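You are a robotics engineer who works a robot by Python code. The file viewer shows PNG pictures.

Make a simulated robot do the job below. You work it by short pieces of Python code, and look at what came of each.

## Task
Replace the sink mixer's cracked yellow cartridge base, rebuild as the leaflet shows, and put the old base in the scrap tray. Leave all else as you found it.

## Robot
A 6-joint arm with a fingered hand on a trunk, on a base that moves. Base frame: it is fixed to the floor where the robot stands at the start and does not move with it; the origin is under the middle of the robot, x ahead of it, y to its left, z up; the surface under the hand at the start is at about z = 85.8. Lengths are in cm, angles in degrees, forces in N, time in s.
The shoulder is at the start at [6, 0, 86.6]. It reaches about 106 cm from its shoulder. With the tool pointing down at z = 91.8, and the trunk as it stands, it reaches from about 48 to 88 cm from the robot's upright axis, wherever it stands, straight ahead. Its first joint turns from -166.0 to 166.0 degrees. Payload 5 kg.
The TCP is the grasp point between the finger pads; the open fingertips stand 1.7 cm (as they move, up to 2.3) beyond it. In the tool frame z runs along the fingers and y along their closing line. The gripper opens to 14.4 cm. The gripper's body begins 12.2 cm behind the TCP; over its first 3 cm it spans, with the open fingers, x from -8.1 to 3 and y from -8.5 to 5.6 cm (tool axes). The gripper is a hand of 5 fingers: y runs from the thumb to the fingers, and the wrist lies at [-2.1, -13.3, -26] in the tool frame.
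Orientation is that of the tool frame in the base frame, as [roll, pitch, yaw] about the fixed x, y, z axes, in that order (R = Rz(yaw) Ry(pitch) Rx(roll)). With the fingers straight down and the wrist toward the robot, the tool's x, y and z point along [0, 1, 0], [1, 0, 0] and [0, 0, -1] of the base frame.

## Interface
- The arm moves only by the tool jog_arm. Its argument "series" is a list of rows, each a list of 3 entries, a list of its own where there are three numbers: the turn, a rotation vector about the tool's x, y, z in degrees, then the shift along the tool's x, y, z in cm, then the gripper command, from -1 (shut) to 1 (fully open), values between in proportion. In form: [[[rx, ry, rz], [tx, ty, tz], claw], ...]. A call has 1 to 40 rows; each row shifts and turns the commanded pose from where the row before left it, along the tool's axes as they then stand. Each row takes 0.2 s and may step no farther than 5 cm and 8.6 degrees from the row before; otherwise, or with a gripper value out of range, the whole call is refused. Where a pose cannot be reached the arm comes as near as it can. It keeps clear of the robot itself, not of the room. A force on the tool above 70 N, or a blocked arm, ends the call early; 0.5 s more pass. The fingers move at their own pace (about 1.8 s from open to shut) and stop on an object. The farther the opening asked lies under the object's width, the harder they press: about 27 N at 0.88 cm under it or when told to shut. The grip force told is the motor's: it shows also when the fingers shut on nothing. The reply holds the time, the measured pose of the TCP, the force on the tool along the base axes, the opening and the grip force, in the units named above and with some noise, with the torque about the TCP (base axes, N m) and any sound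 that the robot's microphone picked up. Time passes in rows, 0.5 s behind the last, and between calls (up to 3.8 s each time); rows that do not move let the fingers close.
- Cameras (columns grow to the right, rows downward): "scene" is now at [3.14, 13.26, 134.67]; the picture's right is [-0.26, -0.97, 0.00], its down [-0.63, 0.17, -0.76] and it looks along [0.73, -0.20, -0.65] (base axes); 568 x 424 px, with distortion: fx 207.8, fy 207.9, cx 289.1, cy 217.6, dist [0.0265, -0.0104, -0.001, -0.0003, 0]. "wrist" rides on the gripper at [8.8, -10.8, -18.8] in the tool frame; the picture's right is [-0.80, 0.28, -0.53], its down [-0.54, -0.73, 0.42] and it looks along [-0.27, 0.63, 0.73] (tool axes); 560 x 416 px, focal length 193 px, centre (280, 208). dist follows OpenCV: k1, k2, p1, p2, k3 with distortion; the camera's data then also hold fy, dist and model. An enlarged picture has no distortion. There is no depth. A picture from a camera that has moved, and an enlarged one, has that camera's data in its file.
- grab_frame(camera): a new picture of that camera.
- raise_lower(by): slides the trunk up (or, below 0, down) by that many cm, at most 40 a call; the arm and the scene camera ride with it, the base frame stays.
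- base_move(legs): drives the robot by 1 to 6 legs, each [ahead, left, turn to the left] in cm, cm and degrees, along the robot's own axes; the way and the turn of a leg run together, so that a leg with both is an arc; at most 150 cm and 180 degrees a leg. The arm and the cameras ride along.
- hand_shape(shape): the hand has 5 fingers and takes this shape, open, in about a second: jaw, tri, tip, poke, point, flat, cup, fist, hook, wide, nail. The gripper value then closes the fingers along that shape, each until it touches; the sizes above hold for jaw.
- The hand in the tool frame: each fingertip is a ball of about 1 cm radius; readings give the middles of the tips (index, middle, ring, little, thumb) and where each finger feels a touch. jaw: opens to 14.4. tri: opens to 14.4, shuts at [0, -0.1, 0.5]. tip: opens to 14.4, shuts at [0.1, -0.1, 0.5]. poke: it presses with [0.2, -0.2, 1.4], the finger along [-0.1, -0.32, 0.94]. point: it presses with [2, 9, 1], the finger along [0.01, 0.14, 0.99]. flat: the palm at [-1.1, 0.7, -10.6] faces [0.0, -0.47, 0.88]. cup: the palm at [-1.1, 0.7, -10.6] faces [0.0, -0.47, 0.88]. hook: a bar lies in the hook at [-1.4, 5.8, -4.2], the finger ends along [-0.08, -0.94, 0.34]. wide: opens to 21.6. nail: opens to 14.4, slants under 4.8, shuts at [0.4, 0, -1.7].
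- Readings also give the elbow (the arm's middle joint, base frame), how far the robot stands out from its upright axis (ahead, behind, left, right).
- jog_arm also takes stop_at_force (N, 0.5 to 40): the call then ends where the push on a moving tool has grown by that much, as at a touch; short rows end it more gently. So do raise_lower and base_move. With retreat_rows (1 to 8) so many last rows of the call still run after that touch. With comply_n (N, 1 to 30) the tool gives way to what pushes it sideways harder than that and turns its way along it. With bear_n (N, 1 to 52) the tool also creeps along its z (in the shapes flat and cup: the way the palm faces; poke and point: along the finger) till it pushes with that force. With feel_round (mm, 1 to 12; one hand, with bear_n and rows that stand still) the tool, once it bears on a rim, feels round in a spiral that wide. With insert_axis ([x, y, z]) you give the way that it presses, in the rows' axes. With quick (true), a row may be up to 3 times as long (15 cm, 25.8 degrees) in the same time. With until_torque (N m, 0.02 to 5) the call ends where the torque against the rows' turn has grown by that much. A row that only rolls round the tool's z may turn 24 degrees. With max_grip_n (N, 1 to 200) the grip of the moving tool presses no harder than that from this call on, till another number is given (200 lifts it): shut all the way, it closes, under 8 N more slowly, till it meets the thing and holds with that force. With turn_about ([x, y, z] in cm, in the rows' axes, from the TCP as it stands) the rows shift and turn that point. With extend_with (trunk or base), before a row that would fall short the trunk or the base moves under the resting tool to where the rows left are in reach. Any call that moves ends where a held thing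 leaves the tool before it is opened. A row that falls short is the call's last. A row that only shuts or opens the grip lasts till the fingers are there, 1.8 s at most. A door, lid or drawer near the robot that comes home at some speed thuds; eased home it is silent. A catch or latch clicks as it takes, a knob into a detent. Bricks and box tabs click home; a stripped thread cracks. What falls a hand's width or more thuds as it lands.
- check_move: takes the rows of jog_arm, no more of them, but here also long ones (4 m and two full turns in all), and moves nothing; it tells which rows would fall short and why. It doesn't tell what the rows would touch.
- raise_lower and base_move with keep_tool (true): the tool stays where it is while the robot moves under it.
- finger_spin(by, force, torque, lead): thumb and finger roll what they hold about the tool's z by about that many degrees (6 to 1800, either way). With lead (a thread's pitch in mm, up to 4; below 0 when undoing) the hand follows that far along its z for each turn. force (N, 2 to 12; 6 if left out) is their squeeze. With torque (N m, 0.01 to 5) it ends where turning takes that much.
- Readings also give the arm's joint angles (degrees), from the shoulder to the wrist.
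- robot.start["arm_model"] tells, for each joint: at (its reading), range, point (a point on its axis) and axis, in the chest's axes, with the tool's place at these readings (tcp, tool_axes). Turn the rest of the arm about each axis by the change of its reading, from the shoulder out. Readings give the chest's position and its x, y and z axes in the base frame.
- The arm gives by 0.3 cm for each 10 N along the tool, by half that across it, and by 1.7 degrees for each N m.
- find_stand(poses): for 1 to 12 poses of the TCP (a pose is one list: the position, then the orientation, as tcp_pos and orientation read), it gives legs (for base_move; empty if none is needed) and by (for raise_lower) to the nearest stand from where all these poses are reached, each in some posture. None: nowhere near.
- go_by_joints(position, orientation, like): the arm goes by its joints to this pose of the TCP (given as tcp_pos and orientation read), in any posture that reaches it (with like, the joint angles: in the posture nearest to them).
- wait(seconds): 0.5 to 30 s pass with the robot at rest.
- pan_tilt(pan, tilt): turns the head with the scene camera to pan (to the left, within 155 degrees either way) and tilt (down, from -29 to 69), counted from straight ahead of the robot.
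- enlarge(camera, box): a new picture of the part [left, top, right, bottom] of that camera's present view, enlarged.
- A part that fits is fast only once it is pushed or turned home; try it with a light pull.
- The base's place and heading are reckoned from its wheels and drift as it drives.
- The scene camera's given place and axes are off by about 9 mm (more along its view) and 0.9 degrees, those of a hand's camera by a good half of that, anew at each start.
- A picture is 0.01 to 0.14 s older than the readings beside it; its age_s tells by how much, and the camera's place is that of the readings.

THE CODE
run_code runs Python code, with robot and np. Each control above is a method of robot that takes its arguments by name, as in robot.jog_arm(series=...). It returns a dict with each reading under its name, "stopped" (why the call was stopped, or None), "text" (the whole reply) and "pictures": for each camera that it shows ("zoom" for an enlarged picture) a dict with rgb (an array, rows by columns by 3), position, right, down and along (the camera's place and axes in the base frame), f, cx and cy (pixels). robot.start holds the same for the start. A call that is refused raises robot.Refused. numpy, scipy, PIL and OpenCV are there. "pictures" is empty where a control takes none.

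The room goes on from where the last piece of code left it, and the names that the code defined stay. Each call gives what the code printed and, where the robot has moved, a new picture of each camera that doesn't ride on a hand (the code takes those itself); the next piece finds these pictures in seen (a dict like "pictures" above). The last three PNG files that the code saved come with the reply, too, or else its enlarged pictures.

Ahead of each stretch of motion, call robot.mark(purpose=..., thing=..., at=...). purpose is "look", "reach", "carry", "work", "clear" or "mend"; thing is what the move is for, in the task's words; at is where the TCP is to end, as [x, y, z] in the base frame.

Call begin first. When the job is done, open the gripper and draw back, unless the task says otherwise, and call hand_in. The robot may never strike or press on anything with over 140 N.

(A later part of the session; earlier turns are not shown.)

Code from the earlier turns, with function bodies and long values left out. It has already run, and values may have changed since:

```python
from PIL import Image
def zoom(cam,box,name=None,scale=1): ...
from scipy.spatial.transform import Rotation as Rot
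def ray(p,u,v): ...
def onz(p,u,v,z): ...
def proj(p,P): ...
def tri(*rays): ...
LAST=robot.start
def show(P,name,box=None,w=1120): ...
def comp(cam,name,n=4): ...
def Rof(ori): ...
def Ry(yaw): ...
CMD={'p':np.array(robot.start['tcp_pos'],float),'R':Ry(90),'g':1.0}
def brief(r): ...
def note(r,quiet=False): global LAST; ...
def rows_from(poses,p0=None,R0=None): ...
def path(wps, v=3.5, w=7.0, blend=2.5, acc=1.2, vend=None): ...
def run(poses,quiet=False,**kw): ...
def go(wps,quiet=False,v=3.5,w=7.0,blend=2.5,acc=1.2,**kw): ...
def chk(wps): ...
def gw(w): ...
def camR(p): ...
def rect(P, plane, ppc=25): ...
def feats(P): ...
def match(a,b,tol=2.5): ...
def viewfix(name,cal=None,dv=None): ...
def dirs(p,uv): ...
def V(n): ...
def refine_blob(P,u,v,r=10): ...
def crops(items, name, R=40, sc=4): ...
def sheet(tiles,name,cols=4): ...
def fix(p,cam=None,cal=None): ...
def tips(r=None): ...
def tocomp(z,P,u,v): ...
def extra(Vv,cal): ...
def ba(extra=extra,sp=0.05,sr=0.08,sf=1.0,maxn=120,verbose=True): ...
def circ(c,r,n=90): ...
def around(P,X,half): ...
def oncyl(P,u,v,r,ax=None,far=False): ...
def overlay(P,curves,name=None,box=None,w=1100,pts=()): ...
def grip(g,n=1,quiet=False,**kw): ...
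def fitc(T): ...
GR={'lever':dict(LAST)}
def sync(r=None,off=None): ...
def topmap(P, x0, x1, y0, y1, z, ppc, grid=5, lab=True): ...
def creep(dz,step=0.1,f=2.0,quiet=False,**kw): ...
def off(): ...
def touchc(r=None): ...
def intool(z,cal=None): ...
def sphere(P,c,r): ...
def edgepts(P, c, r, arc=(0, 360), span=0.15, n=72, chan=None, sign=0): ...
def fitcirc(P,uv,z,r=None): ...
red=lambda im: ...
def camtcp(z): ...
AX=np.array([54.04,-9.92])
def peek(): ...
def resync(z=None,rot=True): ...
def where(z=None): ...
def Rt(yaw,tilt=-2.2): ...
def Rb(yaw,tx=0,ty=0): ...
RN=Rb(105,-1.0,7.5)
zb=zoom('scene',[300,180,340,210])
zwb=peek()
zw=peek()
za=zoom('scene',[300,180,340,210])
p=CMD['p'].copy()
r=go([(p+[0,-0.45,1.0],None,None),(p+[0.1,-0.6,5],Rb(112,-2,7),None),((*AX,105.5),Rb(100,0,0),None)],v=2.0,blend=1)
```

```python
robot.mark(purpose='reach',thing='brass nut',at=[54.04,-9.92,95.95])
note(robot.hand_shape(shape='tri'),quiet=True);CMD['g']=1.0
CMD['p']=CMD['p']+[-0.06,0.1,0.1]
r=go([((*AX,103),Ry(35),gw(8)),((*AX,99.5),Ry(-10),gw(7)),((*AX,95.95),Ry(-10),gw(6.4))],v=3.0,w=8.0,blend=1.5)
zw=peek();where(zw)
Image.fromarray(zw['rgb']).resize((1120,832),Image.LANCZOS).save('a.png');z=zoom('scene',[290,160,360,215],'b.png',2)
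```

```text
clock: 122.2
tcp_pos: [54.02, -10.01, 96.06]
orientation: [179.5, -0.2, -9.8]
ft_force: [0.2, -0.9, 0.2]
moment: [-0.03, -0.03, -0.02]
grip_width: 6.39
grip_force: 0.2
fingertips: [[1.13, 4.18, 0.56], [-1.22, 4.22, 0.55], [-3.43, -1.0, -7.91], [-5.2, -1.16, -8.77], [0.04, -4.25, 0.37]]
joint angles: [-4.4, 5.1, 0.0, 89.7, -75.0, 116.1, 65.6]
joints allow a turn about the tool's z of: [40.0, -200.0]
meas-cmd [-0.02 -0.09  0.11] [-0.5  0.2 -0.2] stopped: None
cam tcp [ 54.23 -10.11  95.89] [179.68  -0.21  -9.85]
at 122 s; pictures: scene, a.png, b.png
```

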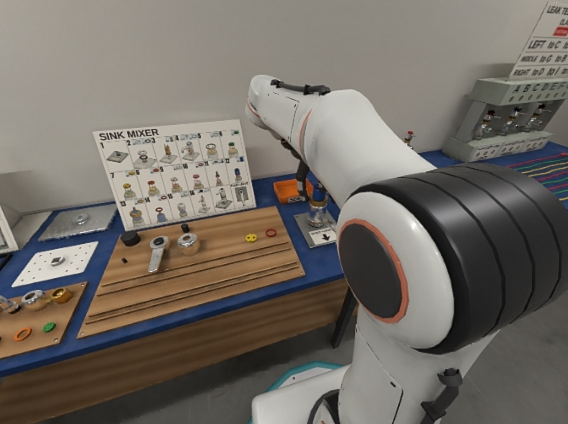

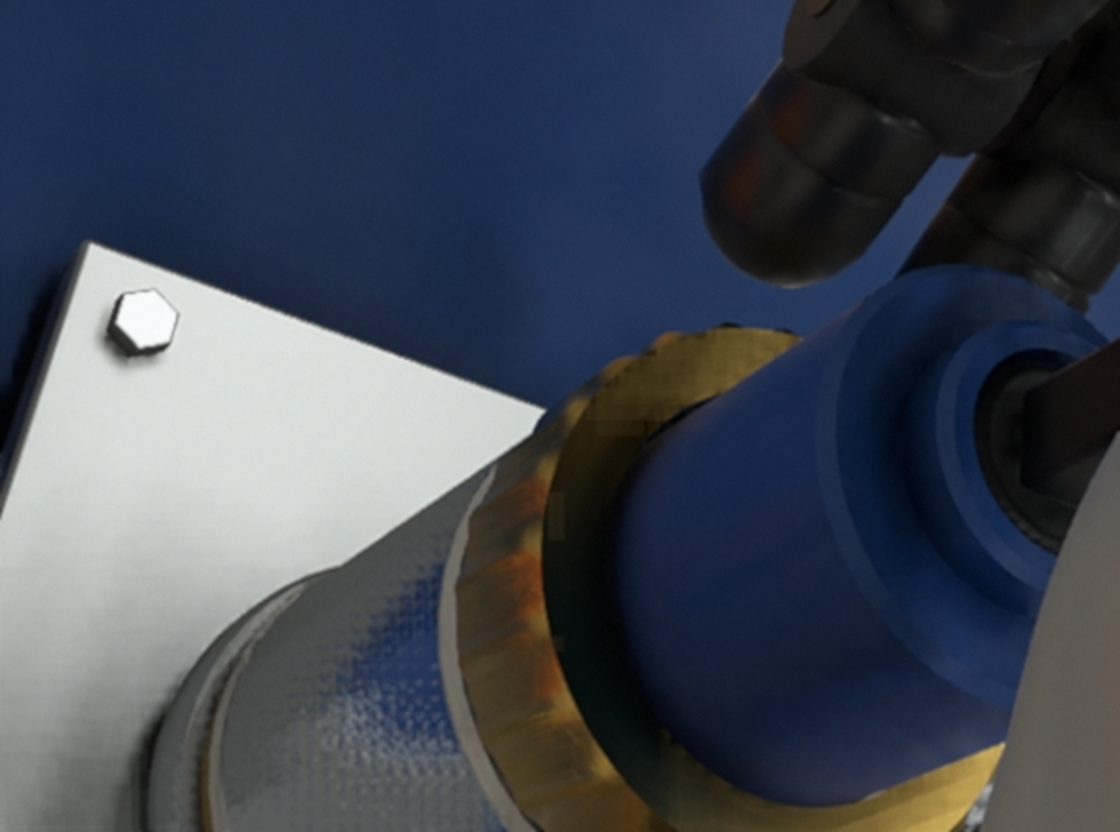

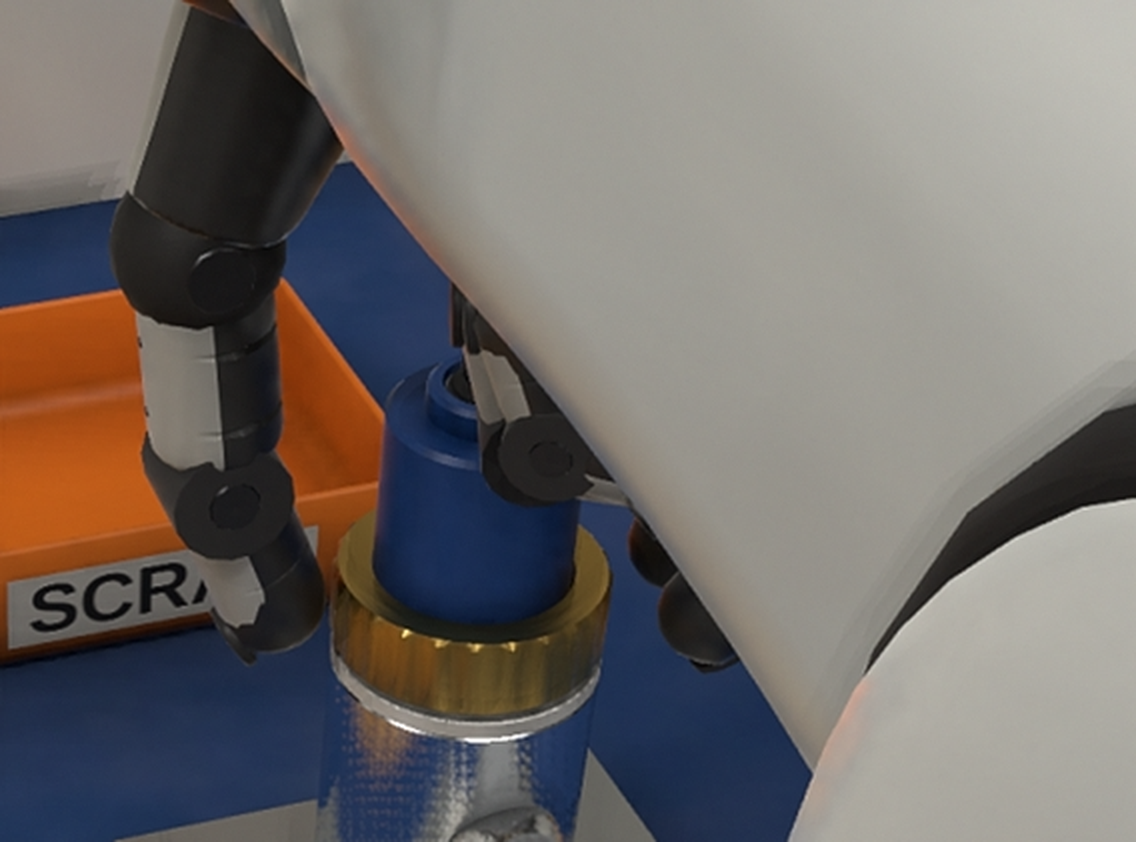

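```python
w5=comp('wrist','w5'); show(w5,'c.png',w=1680)
CMD['p']=CMD['p']+[0.08,-0.1,0]
r=go([((*AX,95.95),Ry(-10),gw(6.0))],quiet=True)
r=grip(-1,2,max_grip_n=200)
zw=peek();where(zw);print(fitc(tips()),touchc())
robot.mark(purpose='work',thing='brass nut',at=[54.04,-9.92,96.1])
def yaw_of(R): return R.as_euler('xyz',degrees=True)[2]
def turn(steps,dz=0,g=None,quiet=False,**kw):
    # steps: degrees anticlockwise seen from above, one a row
    poses=[];R=CMD['R'];p0=CMD['p'].copy();tot=np.sum(steps);a=0
    for s in steps:
        a+=s;R=R*Rot.from_euler('z',-s,degrees=True);poses.append((p0+[0,0,dz*a/tot],R,CMD['g'] if g is None else g))
    rows=rows_from(poses)
    if dz==0: rows=[[[0,0,r_[0][2]],[0,0,0],r_[2]] for r_ in rows]
    r=robot.jog_arm(series=rows,**kw);note(r,quiet)
    CMD['p'],CMD['R'],CMD['g']=poses[-1]
    if r['stopped']: print('STOPPED',r['stopped'])
    return r
r=turn([1.5,2,3,4,5,6,6.5,7,5],until_torque=1.2)
zw2=peek();where(zw2)
Image.fromarray(np.hstack([zw['rgb'],zw2['rgb']])).resize((1680,624),Image.LANCZOS).save('a.png');z=zoom('scene',[290,160,360,215],'b.png',2)
```

```text
clock: 124.2
tcp_pos: [54.08, -9.88, 96.0]
orientation: [179.5, -0.2, -9.8]
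ft_force: [0.1, 1.2, -0.5]
mean force: [-0.12, 0.2, -0.01]
moment: [0.0, -0.03, -0.01]
grip_width: 4.56
grip_force: 26.4
fingertips: [[1.2, 3.21, 0.59], [-1.35, 3.0, 0.52], [-3.53, -1.02, -8.25], [-5.14, -1.15, -9.26], [-0.01, -3.59, 0.35]]
touch: [[0.9, 2.39, 0.56], [-0.91, 2.45, 0.52], -, -, [-0.02, -2.83, 0.39]]
joint angles: [-4.5, 5.0, 0.0, 89.8, -75.0, 116.1, 65.7]
joints allow a turn about the tool's z of: [40.0, -200.0]
meas-cmd [0.04 0.04 0.05] [-0.5  0.2 -0.2] stopped: None
cam tcp [54.18 -9.88 95.8 ] [179.65  -0.21  -9.74]
(array([54.29, -9.8 ]), np.float64(3.4786022559701926)) (array([54.02, -9.74]), np.float64(2.7047289494564097))
clock: 126.4
tcp_pos: [54.18, -9.84, 95.92]
orientation: [179.5, 0.2, 29.8]
ft_force: [4.4, 0.1, 0.2]
moment: [-0.04, -0.07, -0.02]
grip_width: 4.27
grip_force: 26.6
fingertips: [[1.22, 3.12, 0.66], [-1.35, 3.0, 0.52], [-3.56, -0.69, -9.27], [-5.21, -0.79, -10.0], [-0.04, -3.45, 0.39]]
touch: [[0.97, 2.43, 0.65], [-0.89, 2.36, 0.56], -, -, [-0.07, -2.63, 0.41]]
joint angles: [-1.3, -9.1, 0.0, 104.8, -58.3, 81.0, 46.8]
joints allow a turn about the tool's z of: [80.0, -160.0]
cam tcp [54.27 -9.88 95.99] [179.47   0.1   29.95]
at 126 s; pictures: scene, c.png, a.png, b.png
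```

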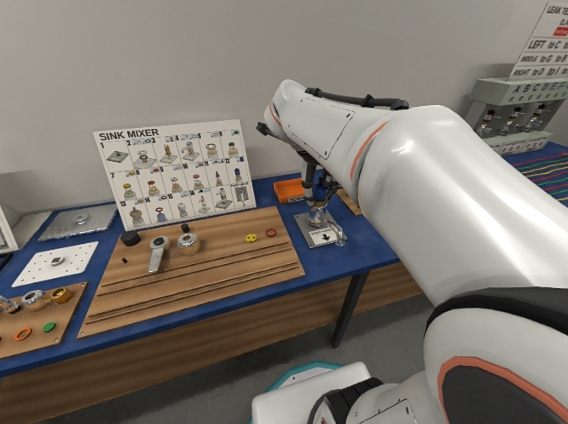

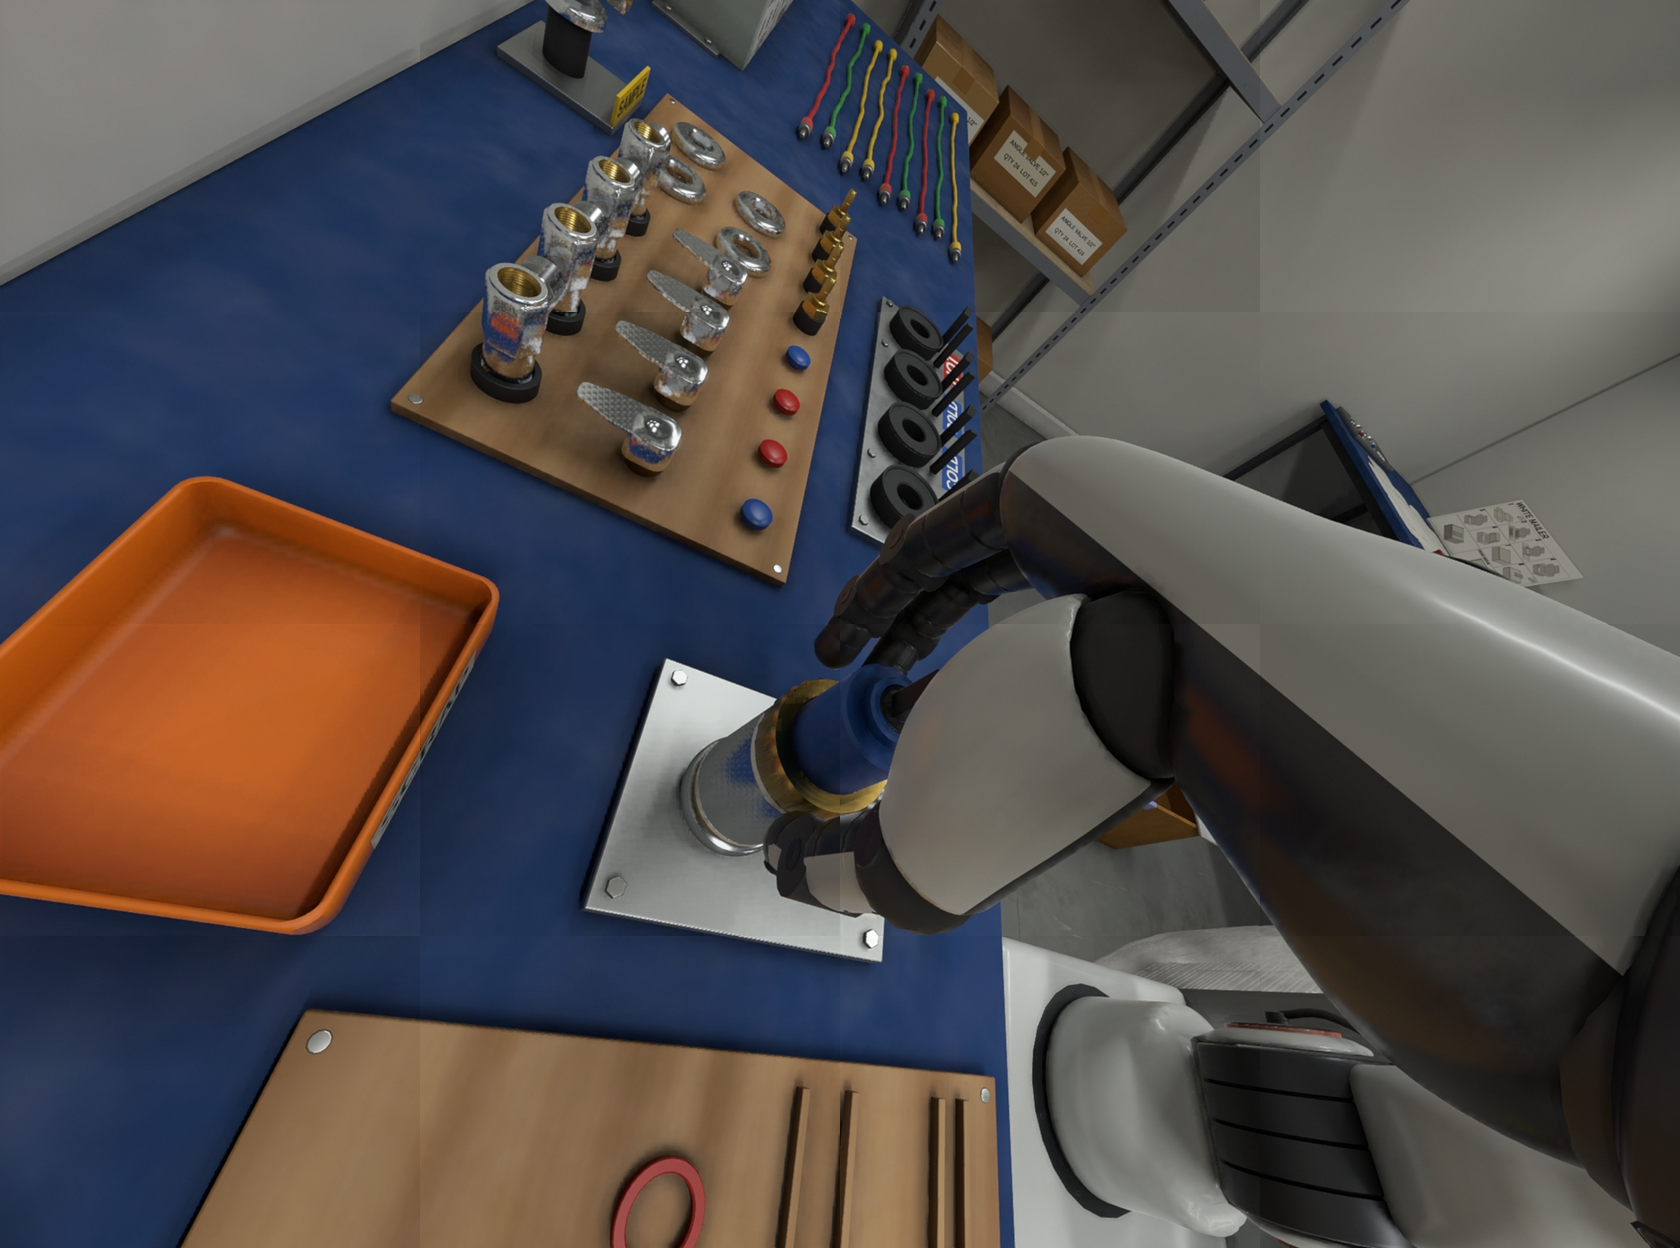

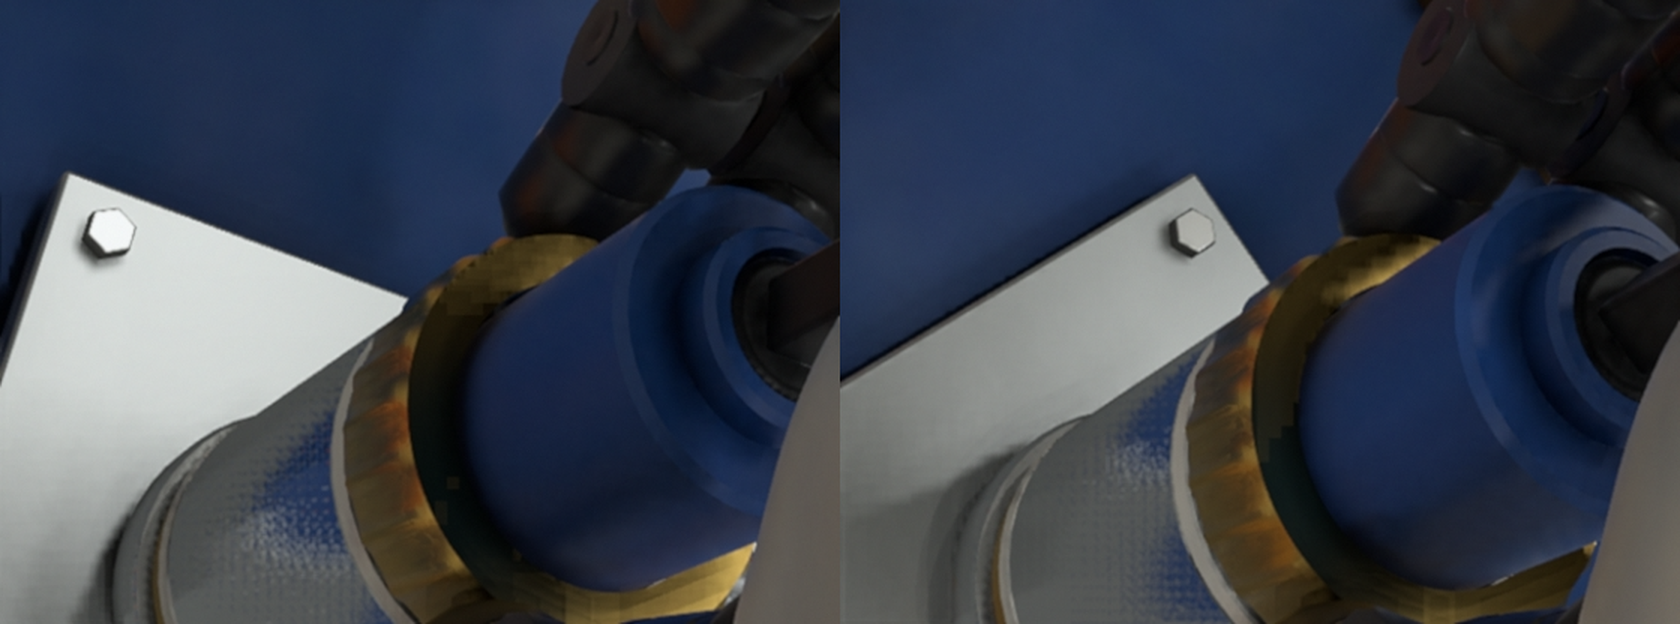

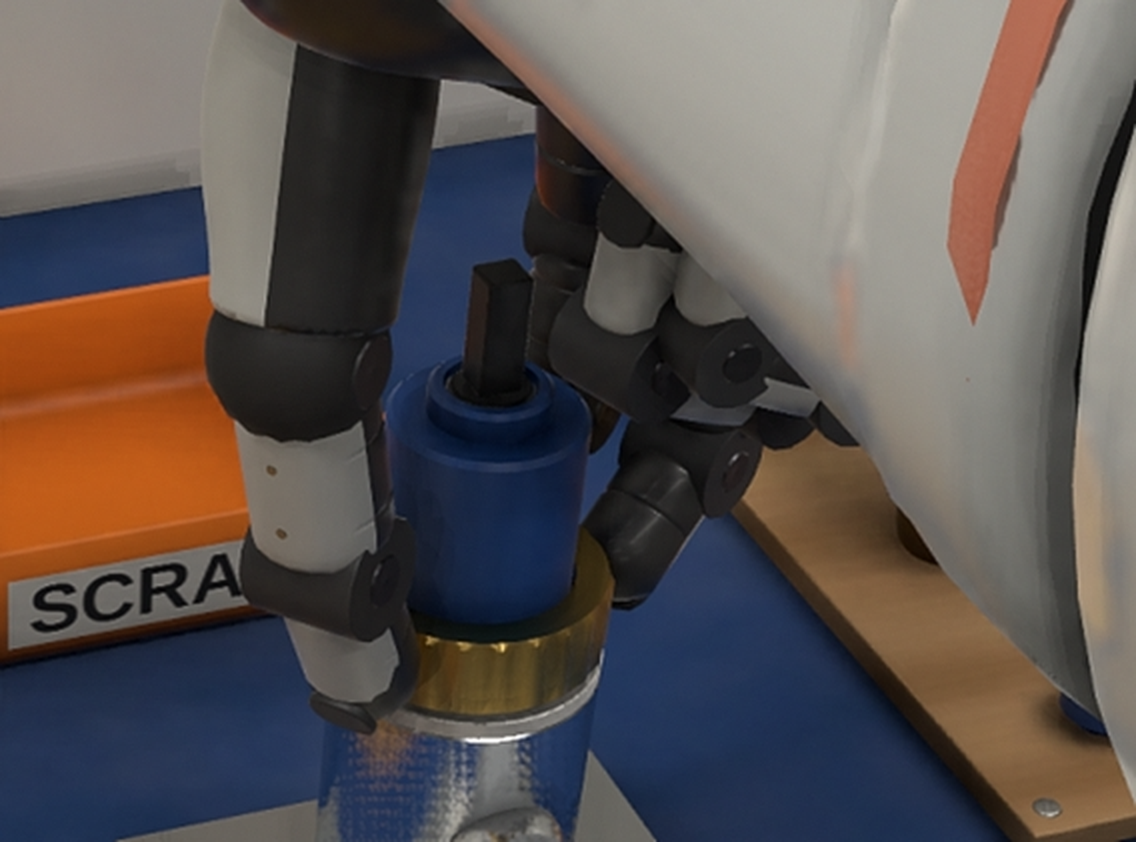

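```python
r=run([(CMD['p']+[0.08,0,0.05],CMD['R']*Rot.from_euler('z',-6,degrees=True),-1)],quiet=True)
r=turn([10,14,17,18,18,18,16,13,7,3],until_torque=1.0)
zw3=peek();where(zw3);print(fitc(tips()),touchc())
za=zoom('scene',[300,180,340,210])
Image.fromarray(np.hstack([zb['rgb'],za['rgb']])).resize((1704,632),Image.LANCZOS).save('b.png')
Image.fromarray(np.hstack([zw['rgb'],zw3['rgb']])).resize((1680,624),Image.LANCZOS).save('a.png')
```

```text
clock: 129.7
tcp_pos: [54.09, -9.68, 96.14]
orientation: [179.7, 0.6, 170.0]
ft_force: [1.2, 3.7, -0.3]
moment: [0.09, 0.03, 0.02]
grip_width: 4.34
grip_force: 26.1
fingertips: [[1.24, 3.12, 0.45], [-1.35, 3.0, 0.52], [-3.56, -0.69, -9.27], [-5.21, -0.79, -10.0], [0.04, -3.48, 0.37]]
touch: [[0.94, 2.45, 0.54], [-0.99, 2.43, 0.52], -, -, [0.0, -2.71, 0.36]]
joint angles: [26.1, 13.0, 0.0, 79.7, -4.6, 119.6, -145.6]
joints allow a turn about the tool's z of: [220.0, -20.0]
cam tcp [54.11 -9.83 95.9 ] [179.74   0.5  169.98]
(array([53.99, -9.74]), np.float64(3.400570183660187)) (array([54.09, -9.72]), np.float64(2.6658510496732384))
at 130 s; pictures: scene, b.png, a.png
```

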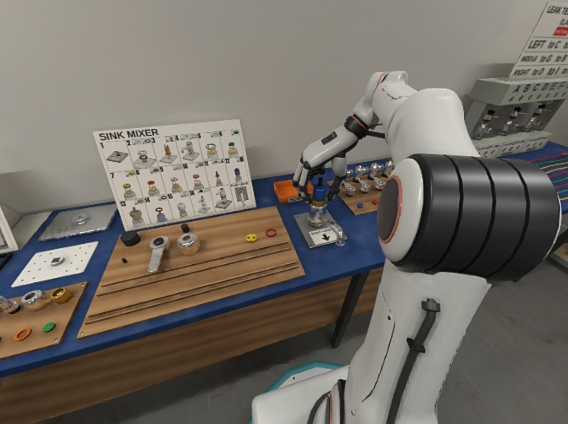

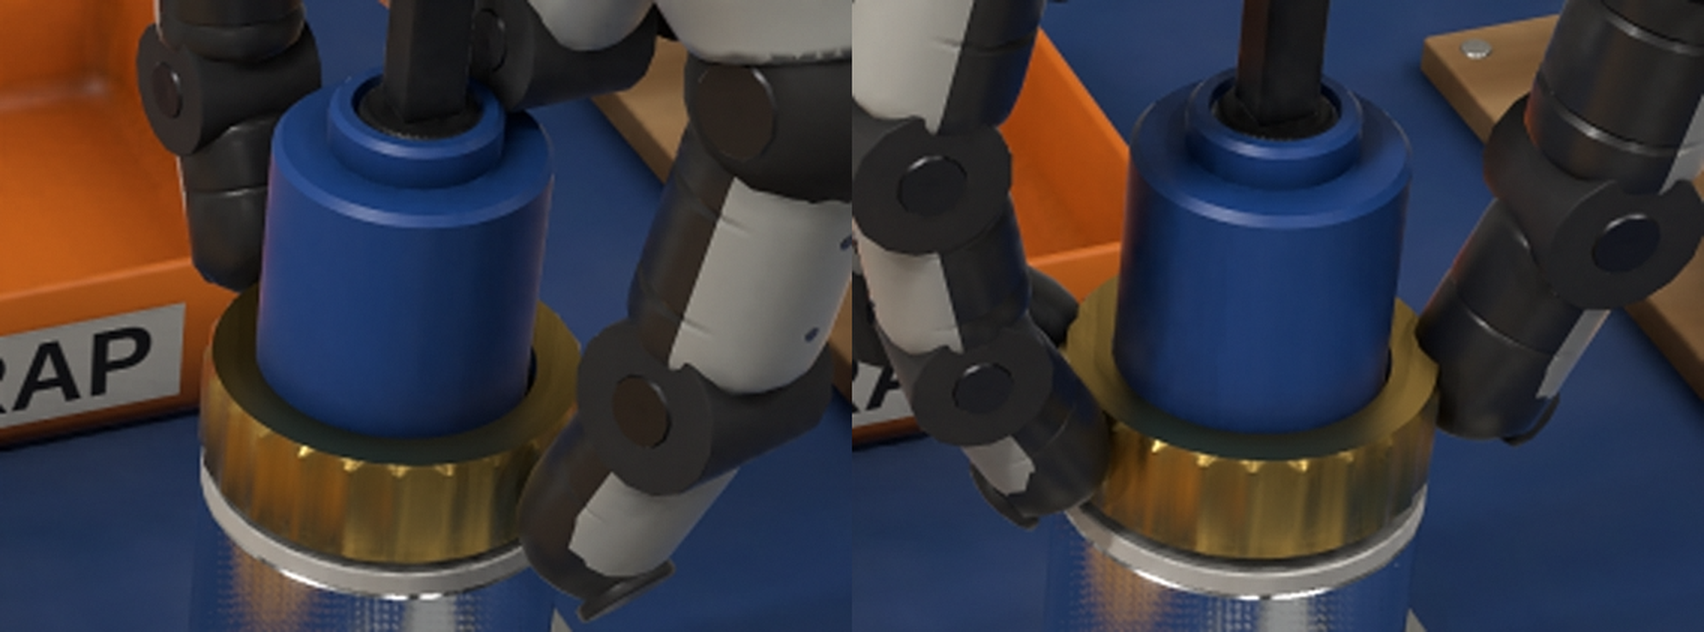

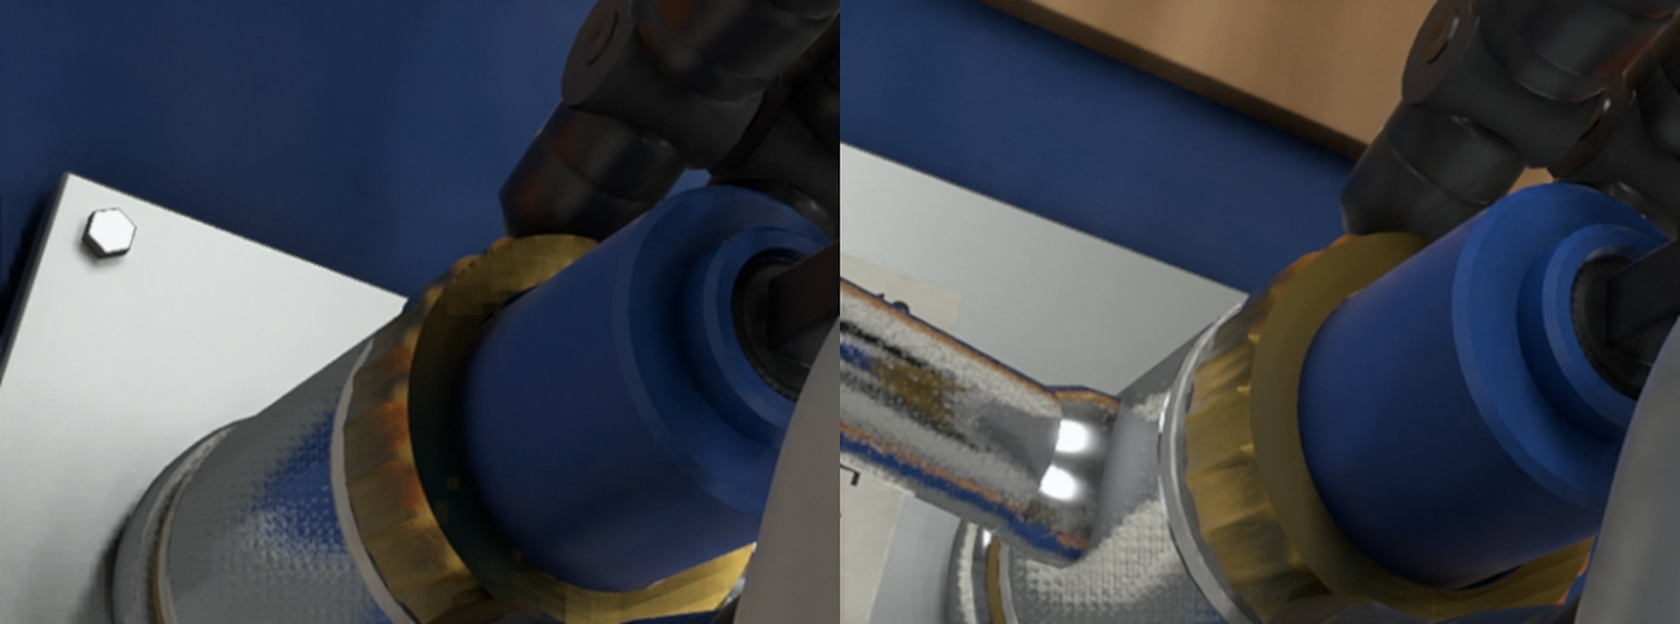

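```python
STEPS=[8,15,20,22,22,22,22,20,15,8,6]
print(sum(STEPS))
def rolls(sign,g,first=(0,0,0),last=(0,0,0),steps=STEPS):
    # sign +1: anticlockwise from above; first, last: shifts (base axes) in the first and last row
    poses=[];R=CMD['R'];p=CMD['p'].copy()
    for i,s in enumerate(steps):
        R=R*Rot.from_euler('z',-sign*s,degrees=True)
        if i==0: p=p+first
        if i==len(steps)-1: p=p+last
        poses.append((p.copy(),R,g))
    return poses
def clean(rows):
    for r_ in rows:
        r_[0]=[0.0 if abs(x)<1e-7 else x for x in r_[0]];r_[1]=[0.0 if abs(x)<1e-7 else x for x in r_[1]]
    return rows
def run(poses,quiet=False,**kw):
    r=robot.jog_arm(series=clean(rows_from(poses)),**kw)
    CMD['p'],CMD['R'],CMD['g']=poses[-1][0].copy(),poses[-1][1],poses[-1][2]
    note(r,quiet)
    if not quiet: print('meas-cmd',np.array(r['tcp_pos'])-CMD['p'],(CMD['R'].inv()*Rof(r['orientation'])).as_rotvec(degrees=True))
    if r['stopped']: print('STOPPED:',r['stopped'])
    return r
def plan(*parts):
    # chain pose lists that are made from CMD, without moving
    keep=dict(CMD);out=[]
    for f in parts:
        ps=f();out+=ps;CMD['p'],CMD['R'],CMD['g']=ps[-1][0].copy(),ps[-1][1],ps[-1][2]
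    CMD.update(keep);return out
hold=lambda g,n=1:(lambda:[(CMD['p'].copy(),CMD['R'],g)]*n)
def line(r): 
    print(r['clock'],r['tcp_pos'],r['orientation'],'F',r['ft_force'],'mean',r.get('mean force'),'M',r['moment'],'w',r['grip_width'],r['grip_force'],r.get('heard'),r['stopped'])
def undo_stroke(first):
    ps=plan(hold(gw(6.2)),lambda:rolls(-1,gw(6.2),first=first),hold(-1),lambda:rolls(+1,-1,first=(0,0,0.1),last=(0,0,0.15)),hold(-1,2))
    r=run(ps,quiet=True,max_grip_n=16);line(r);return r
NT=0.5
r=undo_stroke((0.0,0.07,0.03));NT+=0.5
za=zoom('scene',[300,180,340,210]);zw3=peek();where(zw3)
Image.fromarray(np.hstack([zb['rgb'],za['rgb']])).resize((1704,632),Image.LANCZOS).save('b.png')
```

```text
180
138.2 [54.19, -9.78, 96.21] [180.0, 0.3, 169.7] F [0.9, -0.3, -3.0] mean [-0.83, -0.75, -3.56] M [0.0, 0.01, -0.04] w 4.4 15.6 None None
cam tcp [54.19 -9.85 96.07] [179.88   0.39 169.71]
at 138 s; pictures: scene, b.png
```

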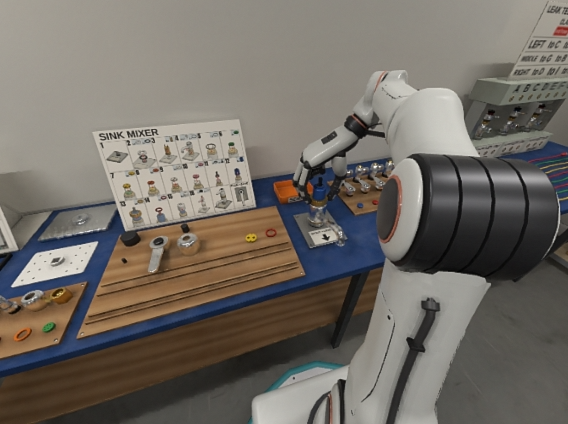

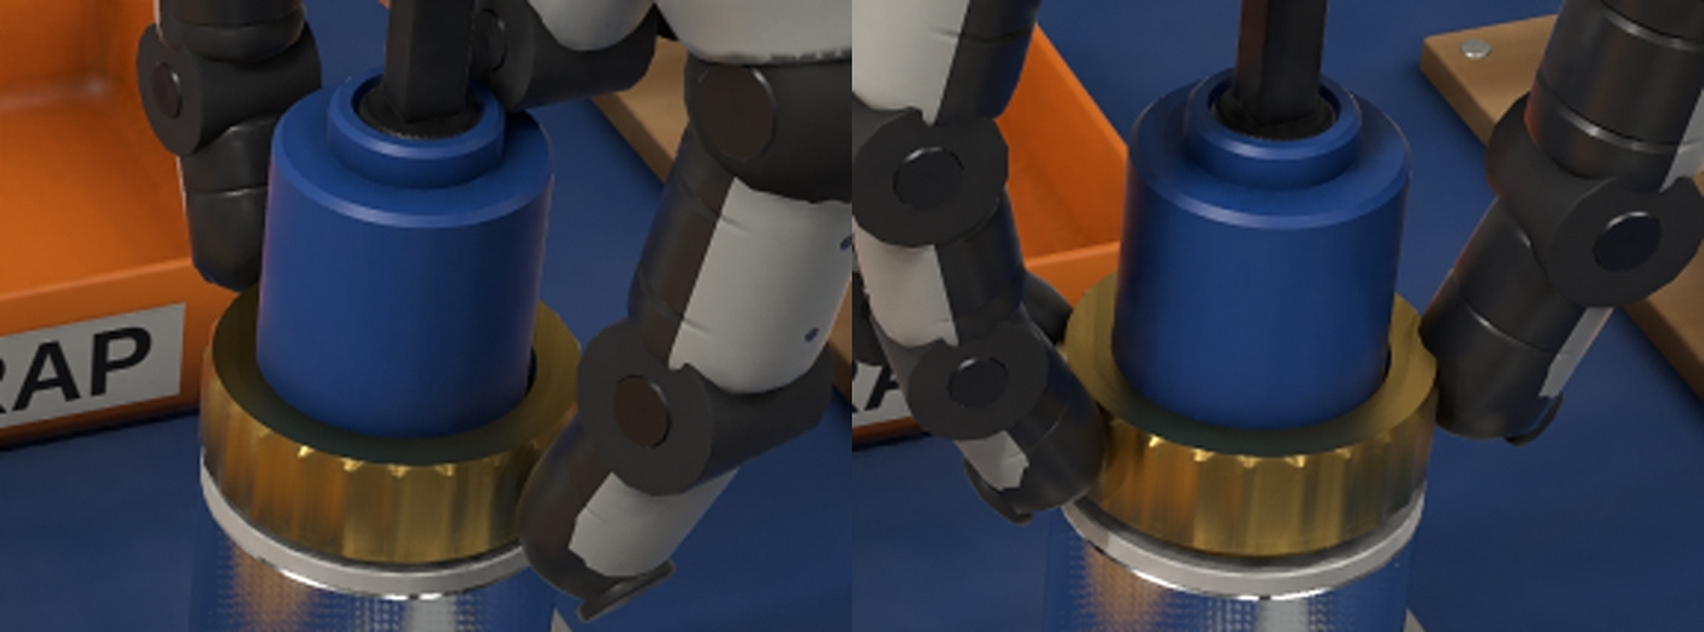

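```python
for i in range(3):
    r=undo_stroke((0,0,-0.175));NT+=0.5
    if r['stopped'] or r['mean force'][2]>-1.9: break
print('turns',NT)
za=zoom('scene',[300,180,340,210]);zw3=peek();where(zw3)
Image.fromarray(np.hstack([zb['rgb'],za['rgb']])).resize((1704,632),Image.LANCZOS).save('b.png')
```

```text
146.9 [54.17, -9.76, 96.24] [179.9, 0.7, 170.1] F [0.2, -0.6, -4.3] mean [-1.22, -0.06, -3.62] M [0.08, 0.01, -0.04] w 4.51 16.1 None None
155.9 [54.14, -9.68, 96.36] [-179.9, 0.6, 170.2] F [0.3, 3.1, -1.6] mean [0.47, 2.05, -2.14] M [0.09, -0.04, -0.04] w 4.32 16.4 None None
164.1 [54.15, -9.86, 96.39] [-179.9, 0.3, 170.1] F [-5.7, 0.9, -3.6] mean [-5.7, 0.86, -2.85] M [-0.02, 0.05, -0.02] w 4.6 16.6 None None
turns 2.5
cam tcp [53.98 -9.92 96.4 ] [-179.79    0.19  170.02]
at 164 s; pictures: scene, b.png
```

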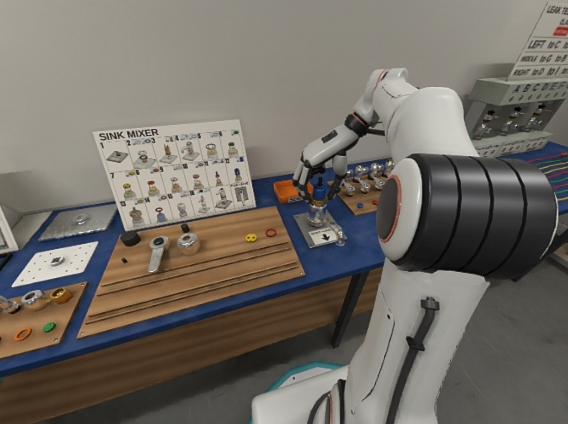

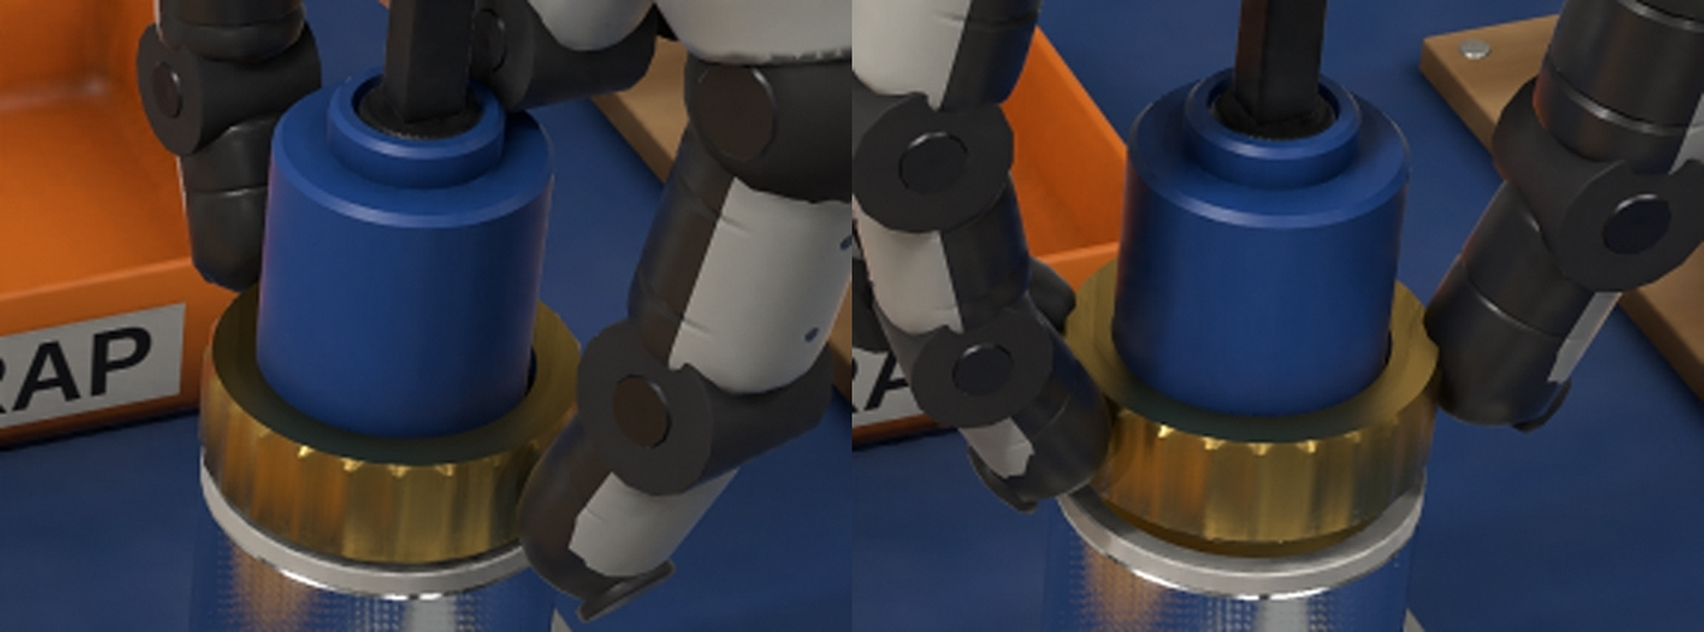

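```python
for i in range(3):
    r=undo_stroke((-0.05 if i==0 else 0,0,-0.175));NT+=0.5
    if r['stopped'] or r['mean force'][2]>-1.7 or r.get('heard'): break
print('turns',NT)
za=zoom('scene',[300,180,340,210]);zw3=peek();where(zw3)
Image.fromarray(np.hstack([zb['rgb'],za['rgb']])).resize((1704,632),Image.LANCZOS).save('b.png')
```

```text
173.4 [54.21, -9.87, 96.45] [180.0, 0.5, 169.9] F [1.9, -1.5, -2.8] mean [0.62, -0.72, -2.62] M [0.0, 0.01, -0.04] w 4.59 16.0 None None
181.6 [54.13, -9.8, 96.64] [-180.0, 0.4, 169.8] F [4.3, -0.8, -2.6] mean [1.63, -0.37, -2.7] M [-0.01, -0.09, -0.02] w 4.55 16.3 None None
190.7 [54.11, -9.72, 96.62] [-180.0, 0.4, 169.9] F [2.0, 1.2, -1.9] mean [0.63, 0.55, -0.62] M [-0.01, -0.01, -0.02] w 4.38 16.4 None None
turns 4.0
cam tcp [53.95 -9.89 96.63] [-179.93    0.34  169.81]
at 191 s; pictures: scene, b.png
```

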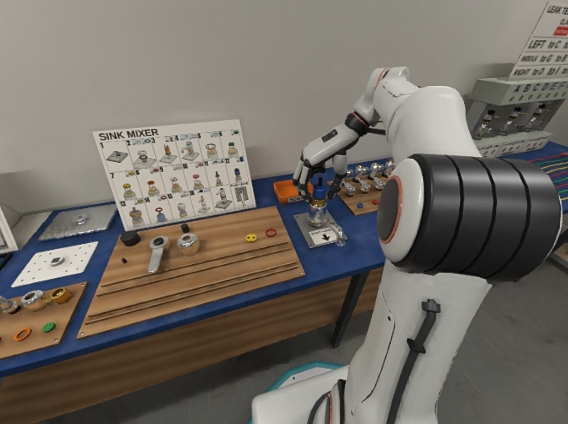

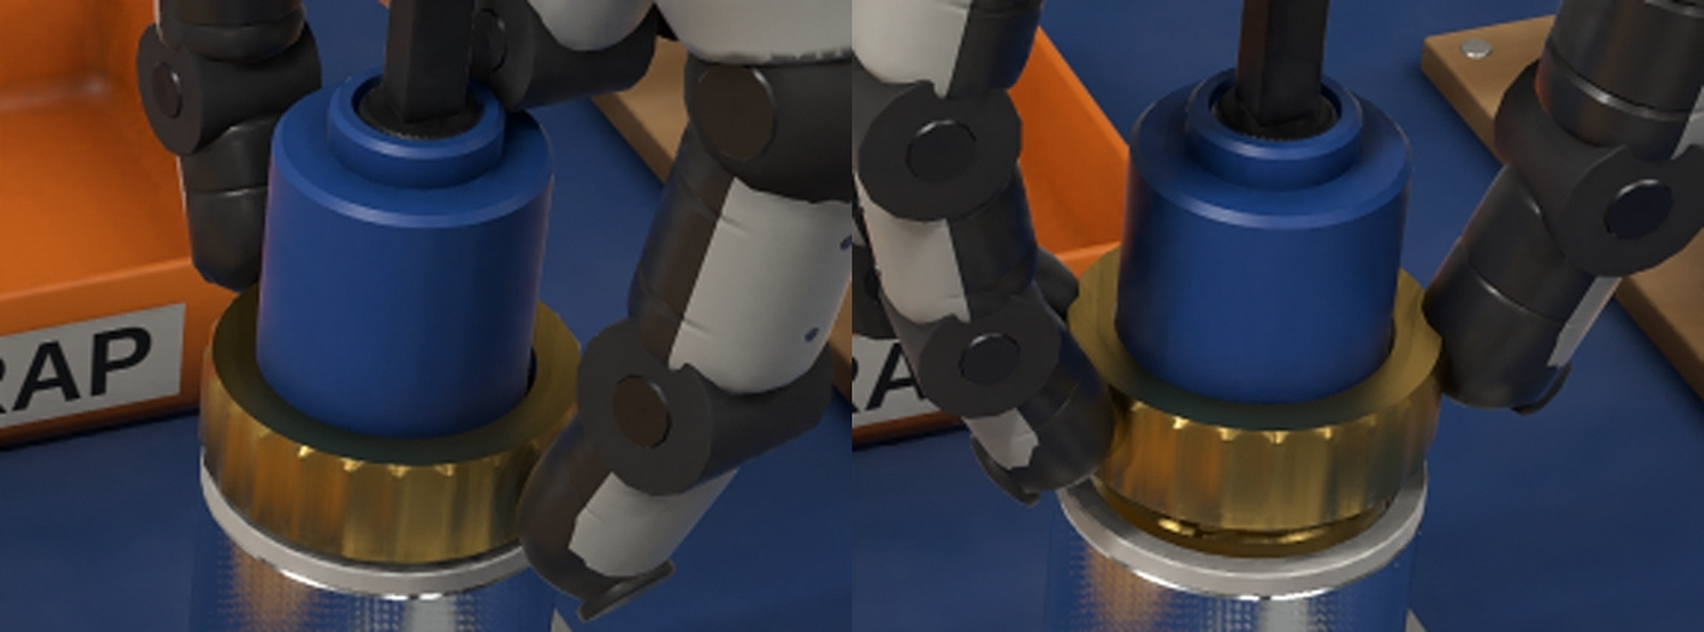

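```python
GR['nut']=dict(LAST);GR['nut_cmd']=dict(CMD);ZN=zw3
robot.mark(purpose='carry',thing='brass nut',at=[52.5,21.5,87.4])
r=creep(1.4,0.2,4.0)
za=zoom('scene',[300,176,340,206]);zw3=peek();where(zw3)
Image.fromarray(np.hstack([za['rgb'][:416],zw3['rgb']])).resize((1692,624),Image.LANCZOS).save('b.png')
```

```text
clock: 191.7
tcp_pos: [54.12, -9.71, 96.64]
orientation: [-180.0, 0.4, 169.9]
ft_force: [0.3, -0.5, -0.2]
moment: [0.01, 0.02, 0.04]
grip_width: 4.38
grip_force: 16.4
shape: tri
fingertips: [[1.34, 3.15, 0.6], [-1.32, 3.15, 0.65], [-3.52, -0.66, -9.25], [-5.22, -0.85, -10.04], [-0.03, -3.48, 0.37]]
touch: [[0.96, 2.66, 0.65], [-0.94, 2.53, 0.67], -, -, [0.01, -2.71, 0.46]]
joint angles: [26.0, 12.9, 0.0, 78.9, -5.5, 120.7, -145.5]
elbow: [16.55, -5.11, 120.48]
joints allow a turn about the tool's z of: [220.0, -20.0]
trunk travel left (down, up): [-27.5, 31.5]
robot x, y, heading: [0.24, -0.16, 0.2]
stands out: [63.3, 31.9, 31.9, 31.9]
chest position: [0.02, 0.03, 86.57]
chest axes: [[1.0, -0.0001, -0.0009], [0.0001, 1.0, 0.0001], [0.0009, -0.0001, 1.0]]
head pan, tilt: [-15.0, 40.8]
stopped in row 3: the force on the tool changed by as much as was asked; the commanded pose now lies on the row's line, as far along as the tool got
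meas-cmd [ 0.05  0.14 -1.49] [ 0.  -0.4  0.1]
STOPPED: stopped in row 3: the force on the tool changed by as much as was asked; the commanded pose now lies on the row's line, as far along as the tool got
cam tcp [53.96 -9.88 96.66] [-179.89    0.35  169.83]
at 192 s; pictures: scene, b.png
```

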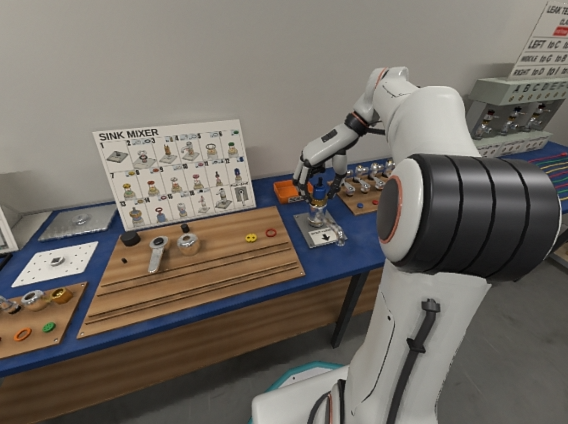

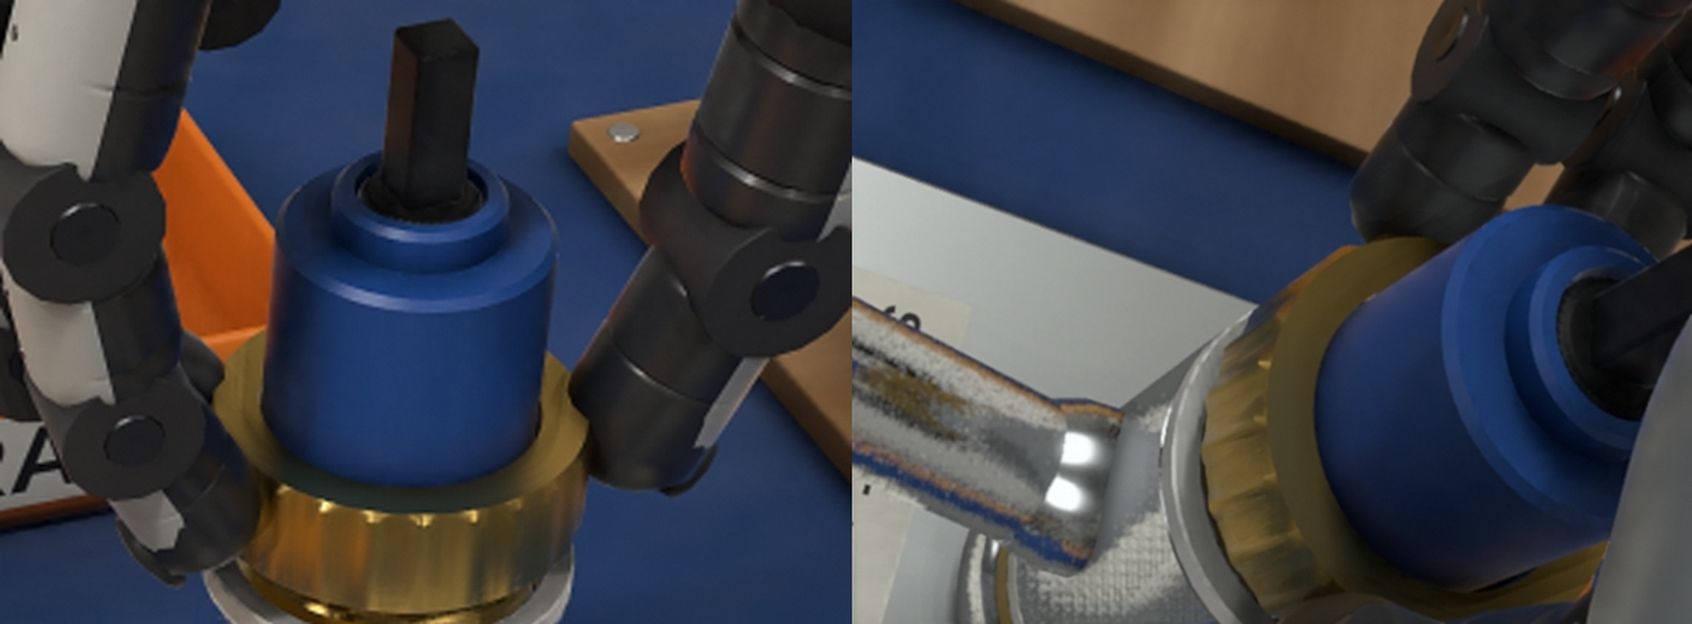

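```python
robot.mark(purpose='work',thing='brass nut',at=[54.07,-9.85,97])
def undo_stroke(first):
    ps=plan(hold(gw(6.2)),lambda:rolls(-1,gw(6.2),first=first),hold(-1),lambda:rolls(+1,-1,first=(0,0,0.1),last=(0,0,0.22)),hold(-1,2))
    r=run(ps,quiet=True,max_grip_n=16);line(r);return r
for i in range(4):
    r=undo_stroke((0,0,-0.15 if i==0 else -0.245));NT+=0.5
    if r['stopped'] or r['mean force'][2]>-1.5 or r.get('heard'): break
print('turns',NT)
za=zoom('scene',[300,180,340,210]);zw3=peek();where(zw3)
Image.fromarray(np.hstack([zb['rgb'],za['rgb']])).resize((1704,632),Image.LANCZOS).save('b.png')
```

```text
199.9 [54.09, -9.83, 96.89] [-179.9, 0.3, 170.1] F [4.6, 1.1, -1.3] mean [3.65, 1.02, -1.08] M [0.05, -0.06, -0.03] w 4.22 15.9 None None
turns 4.5
cam tcp [53.94 -9.75 96.89] [-179.92    0.21  170.1 ]
at 200 s; pictures: scene, b.png
```

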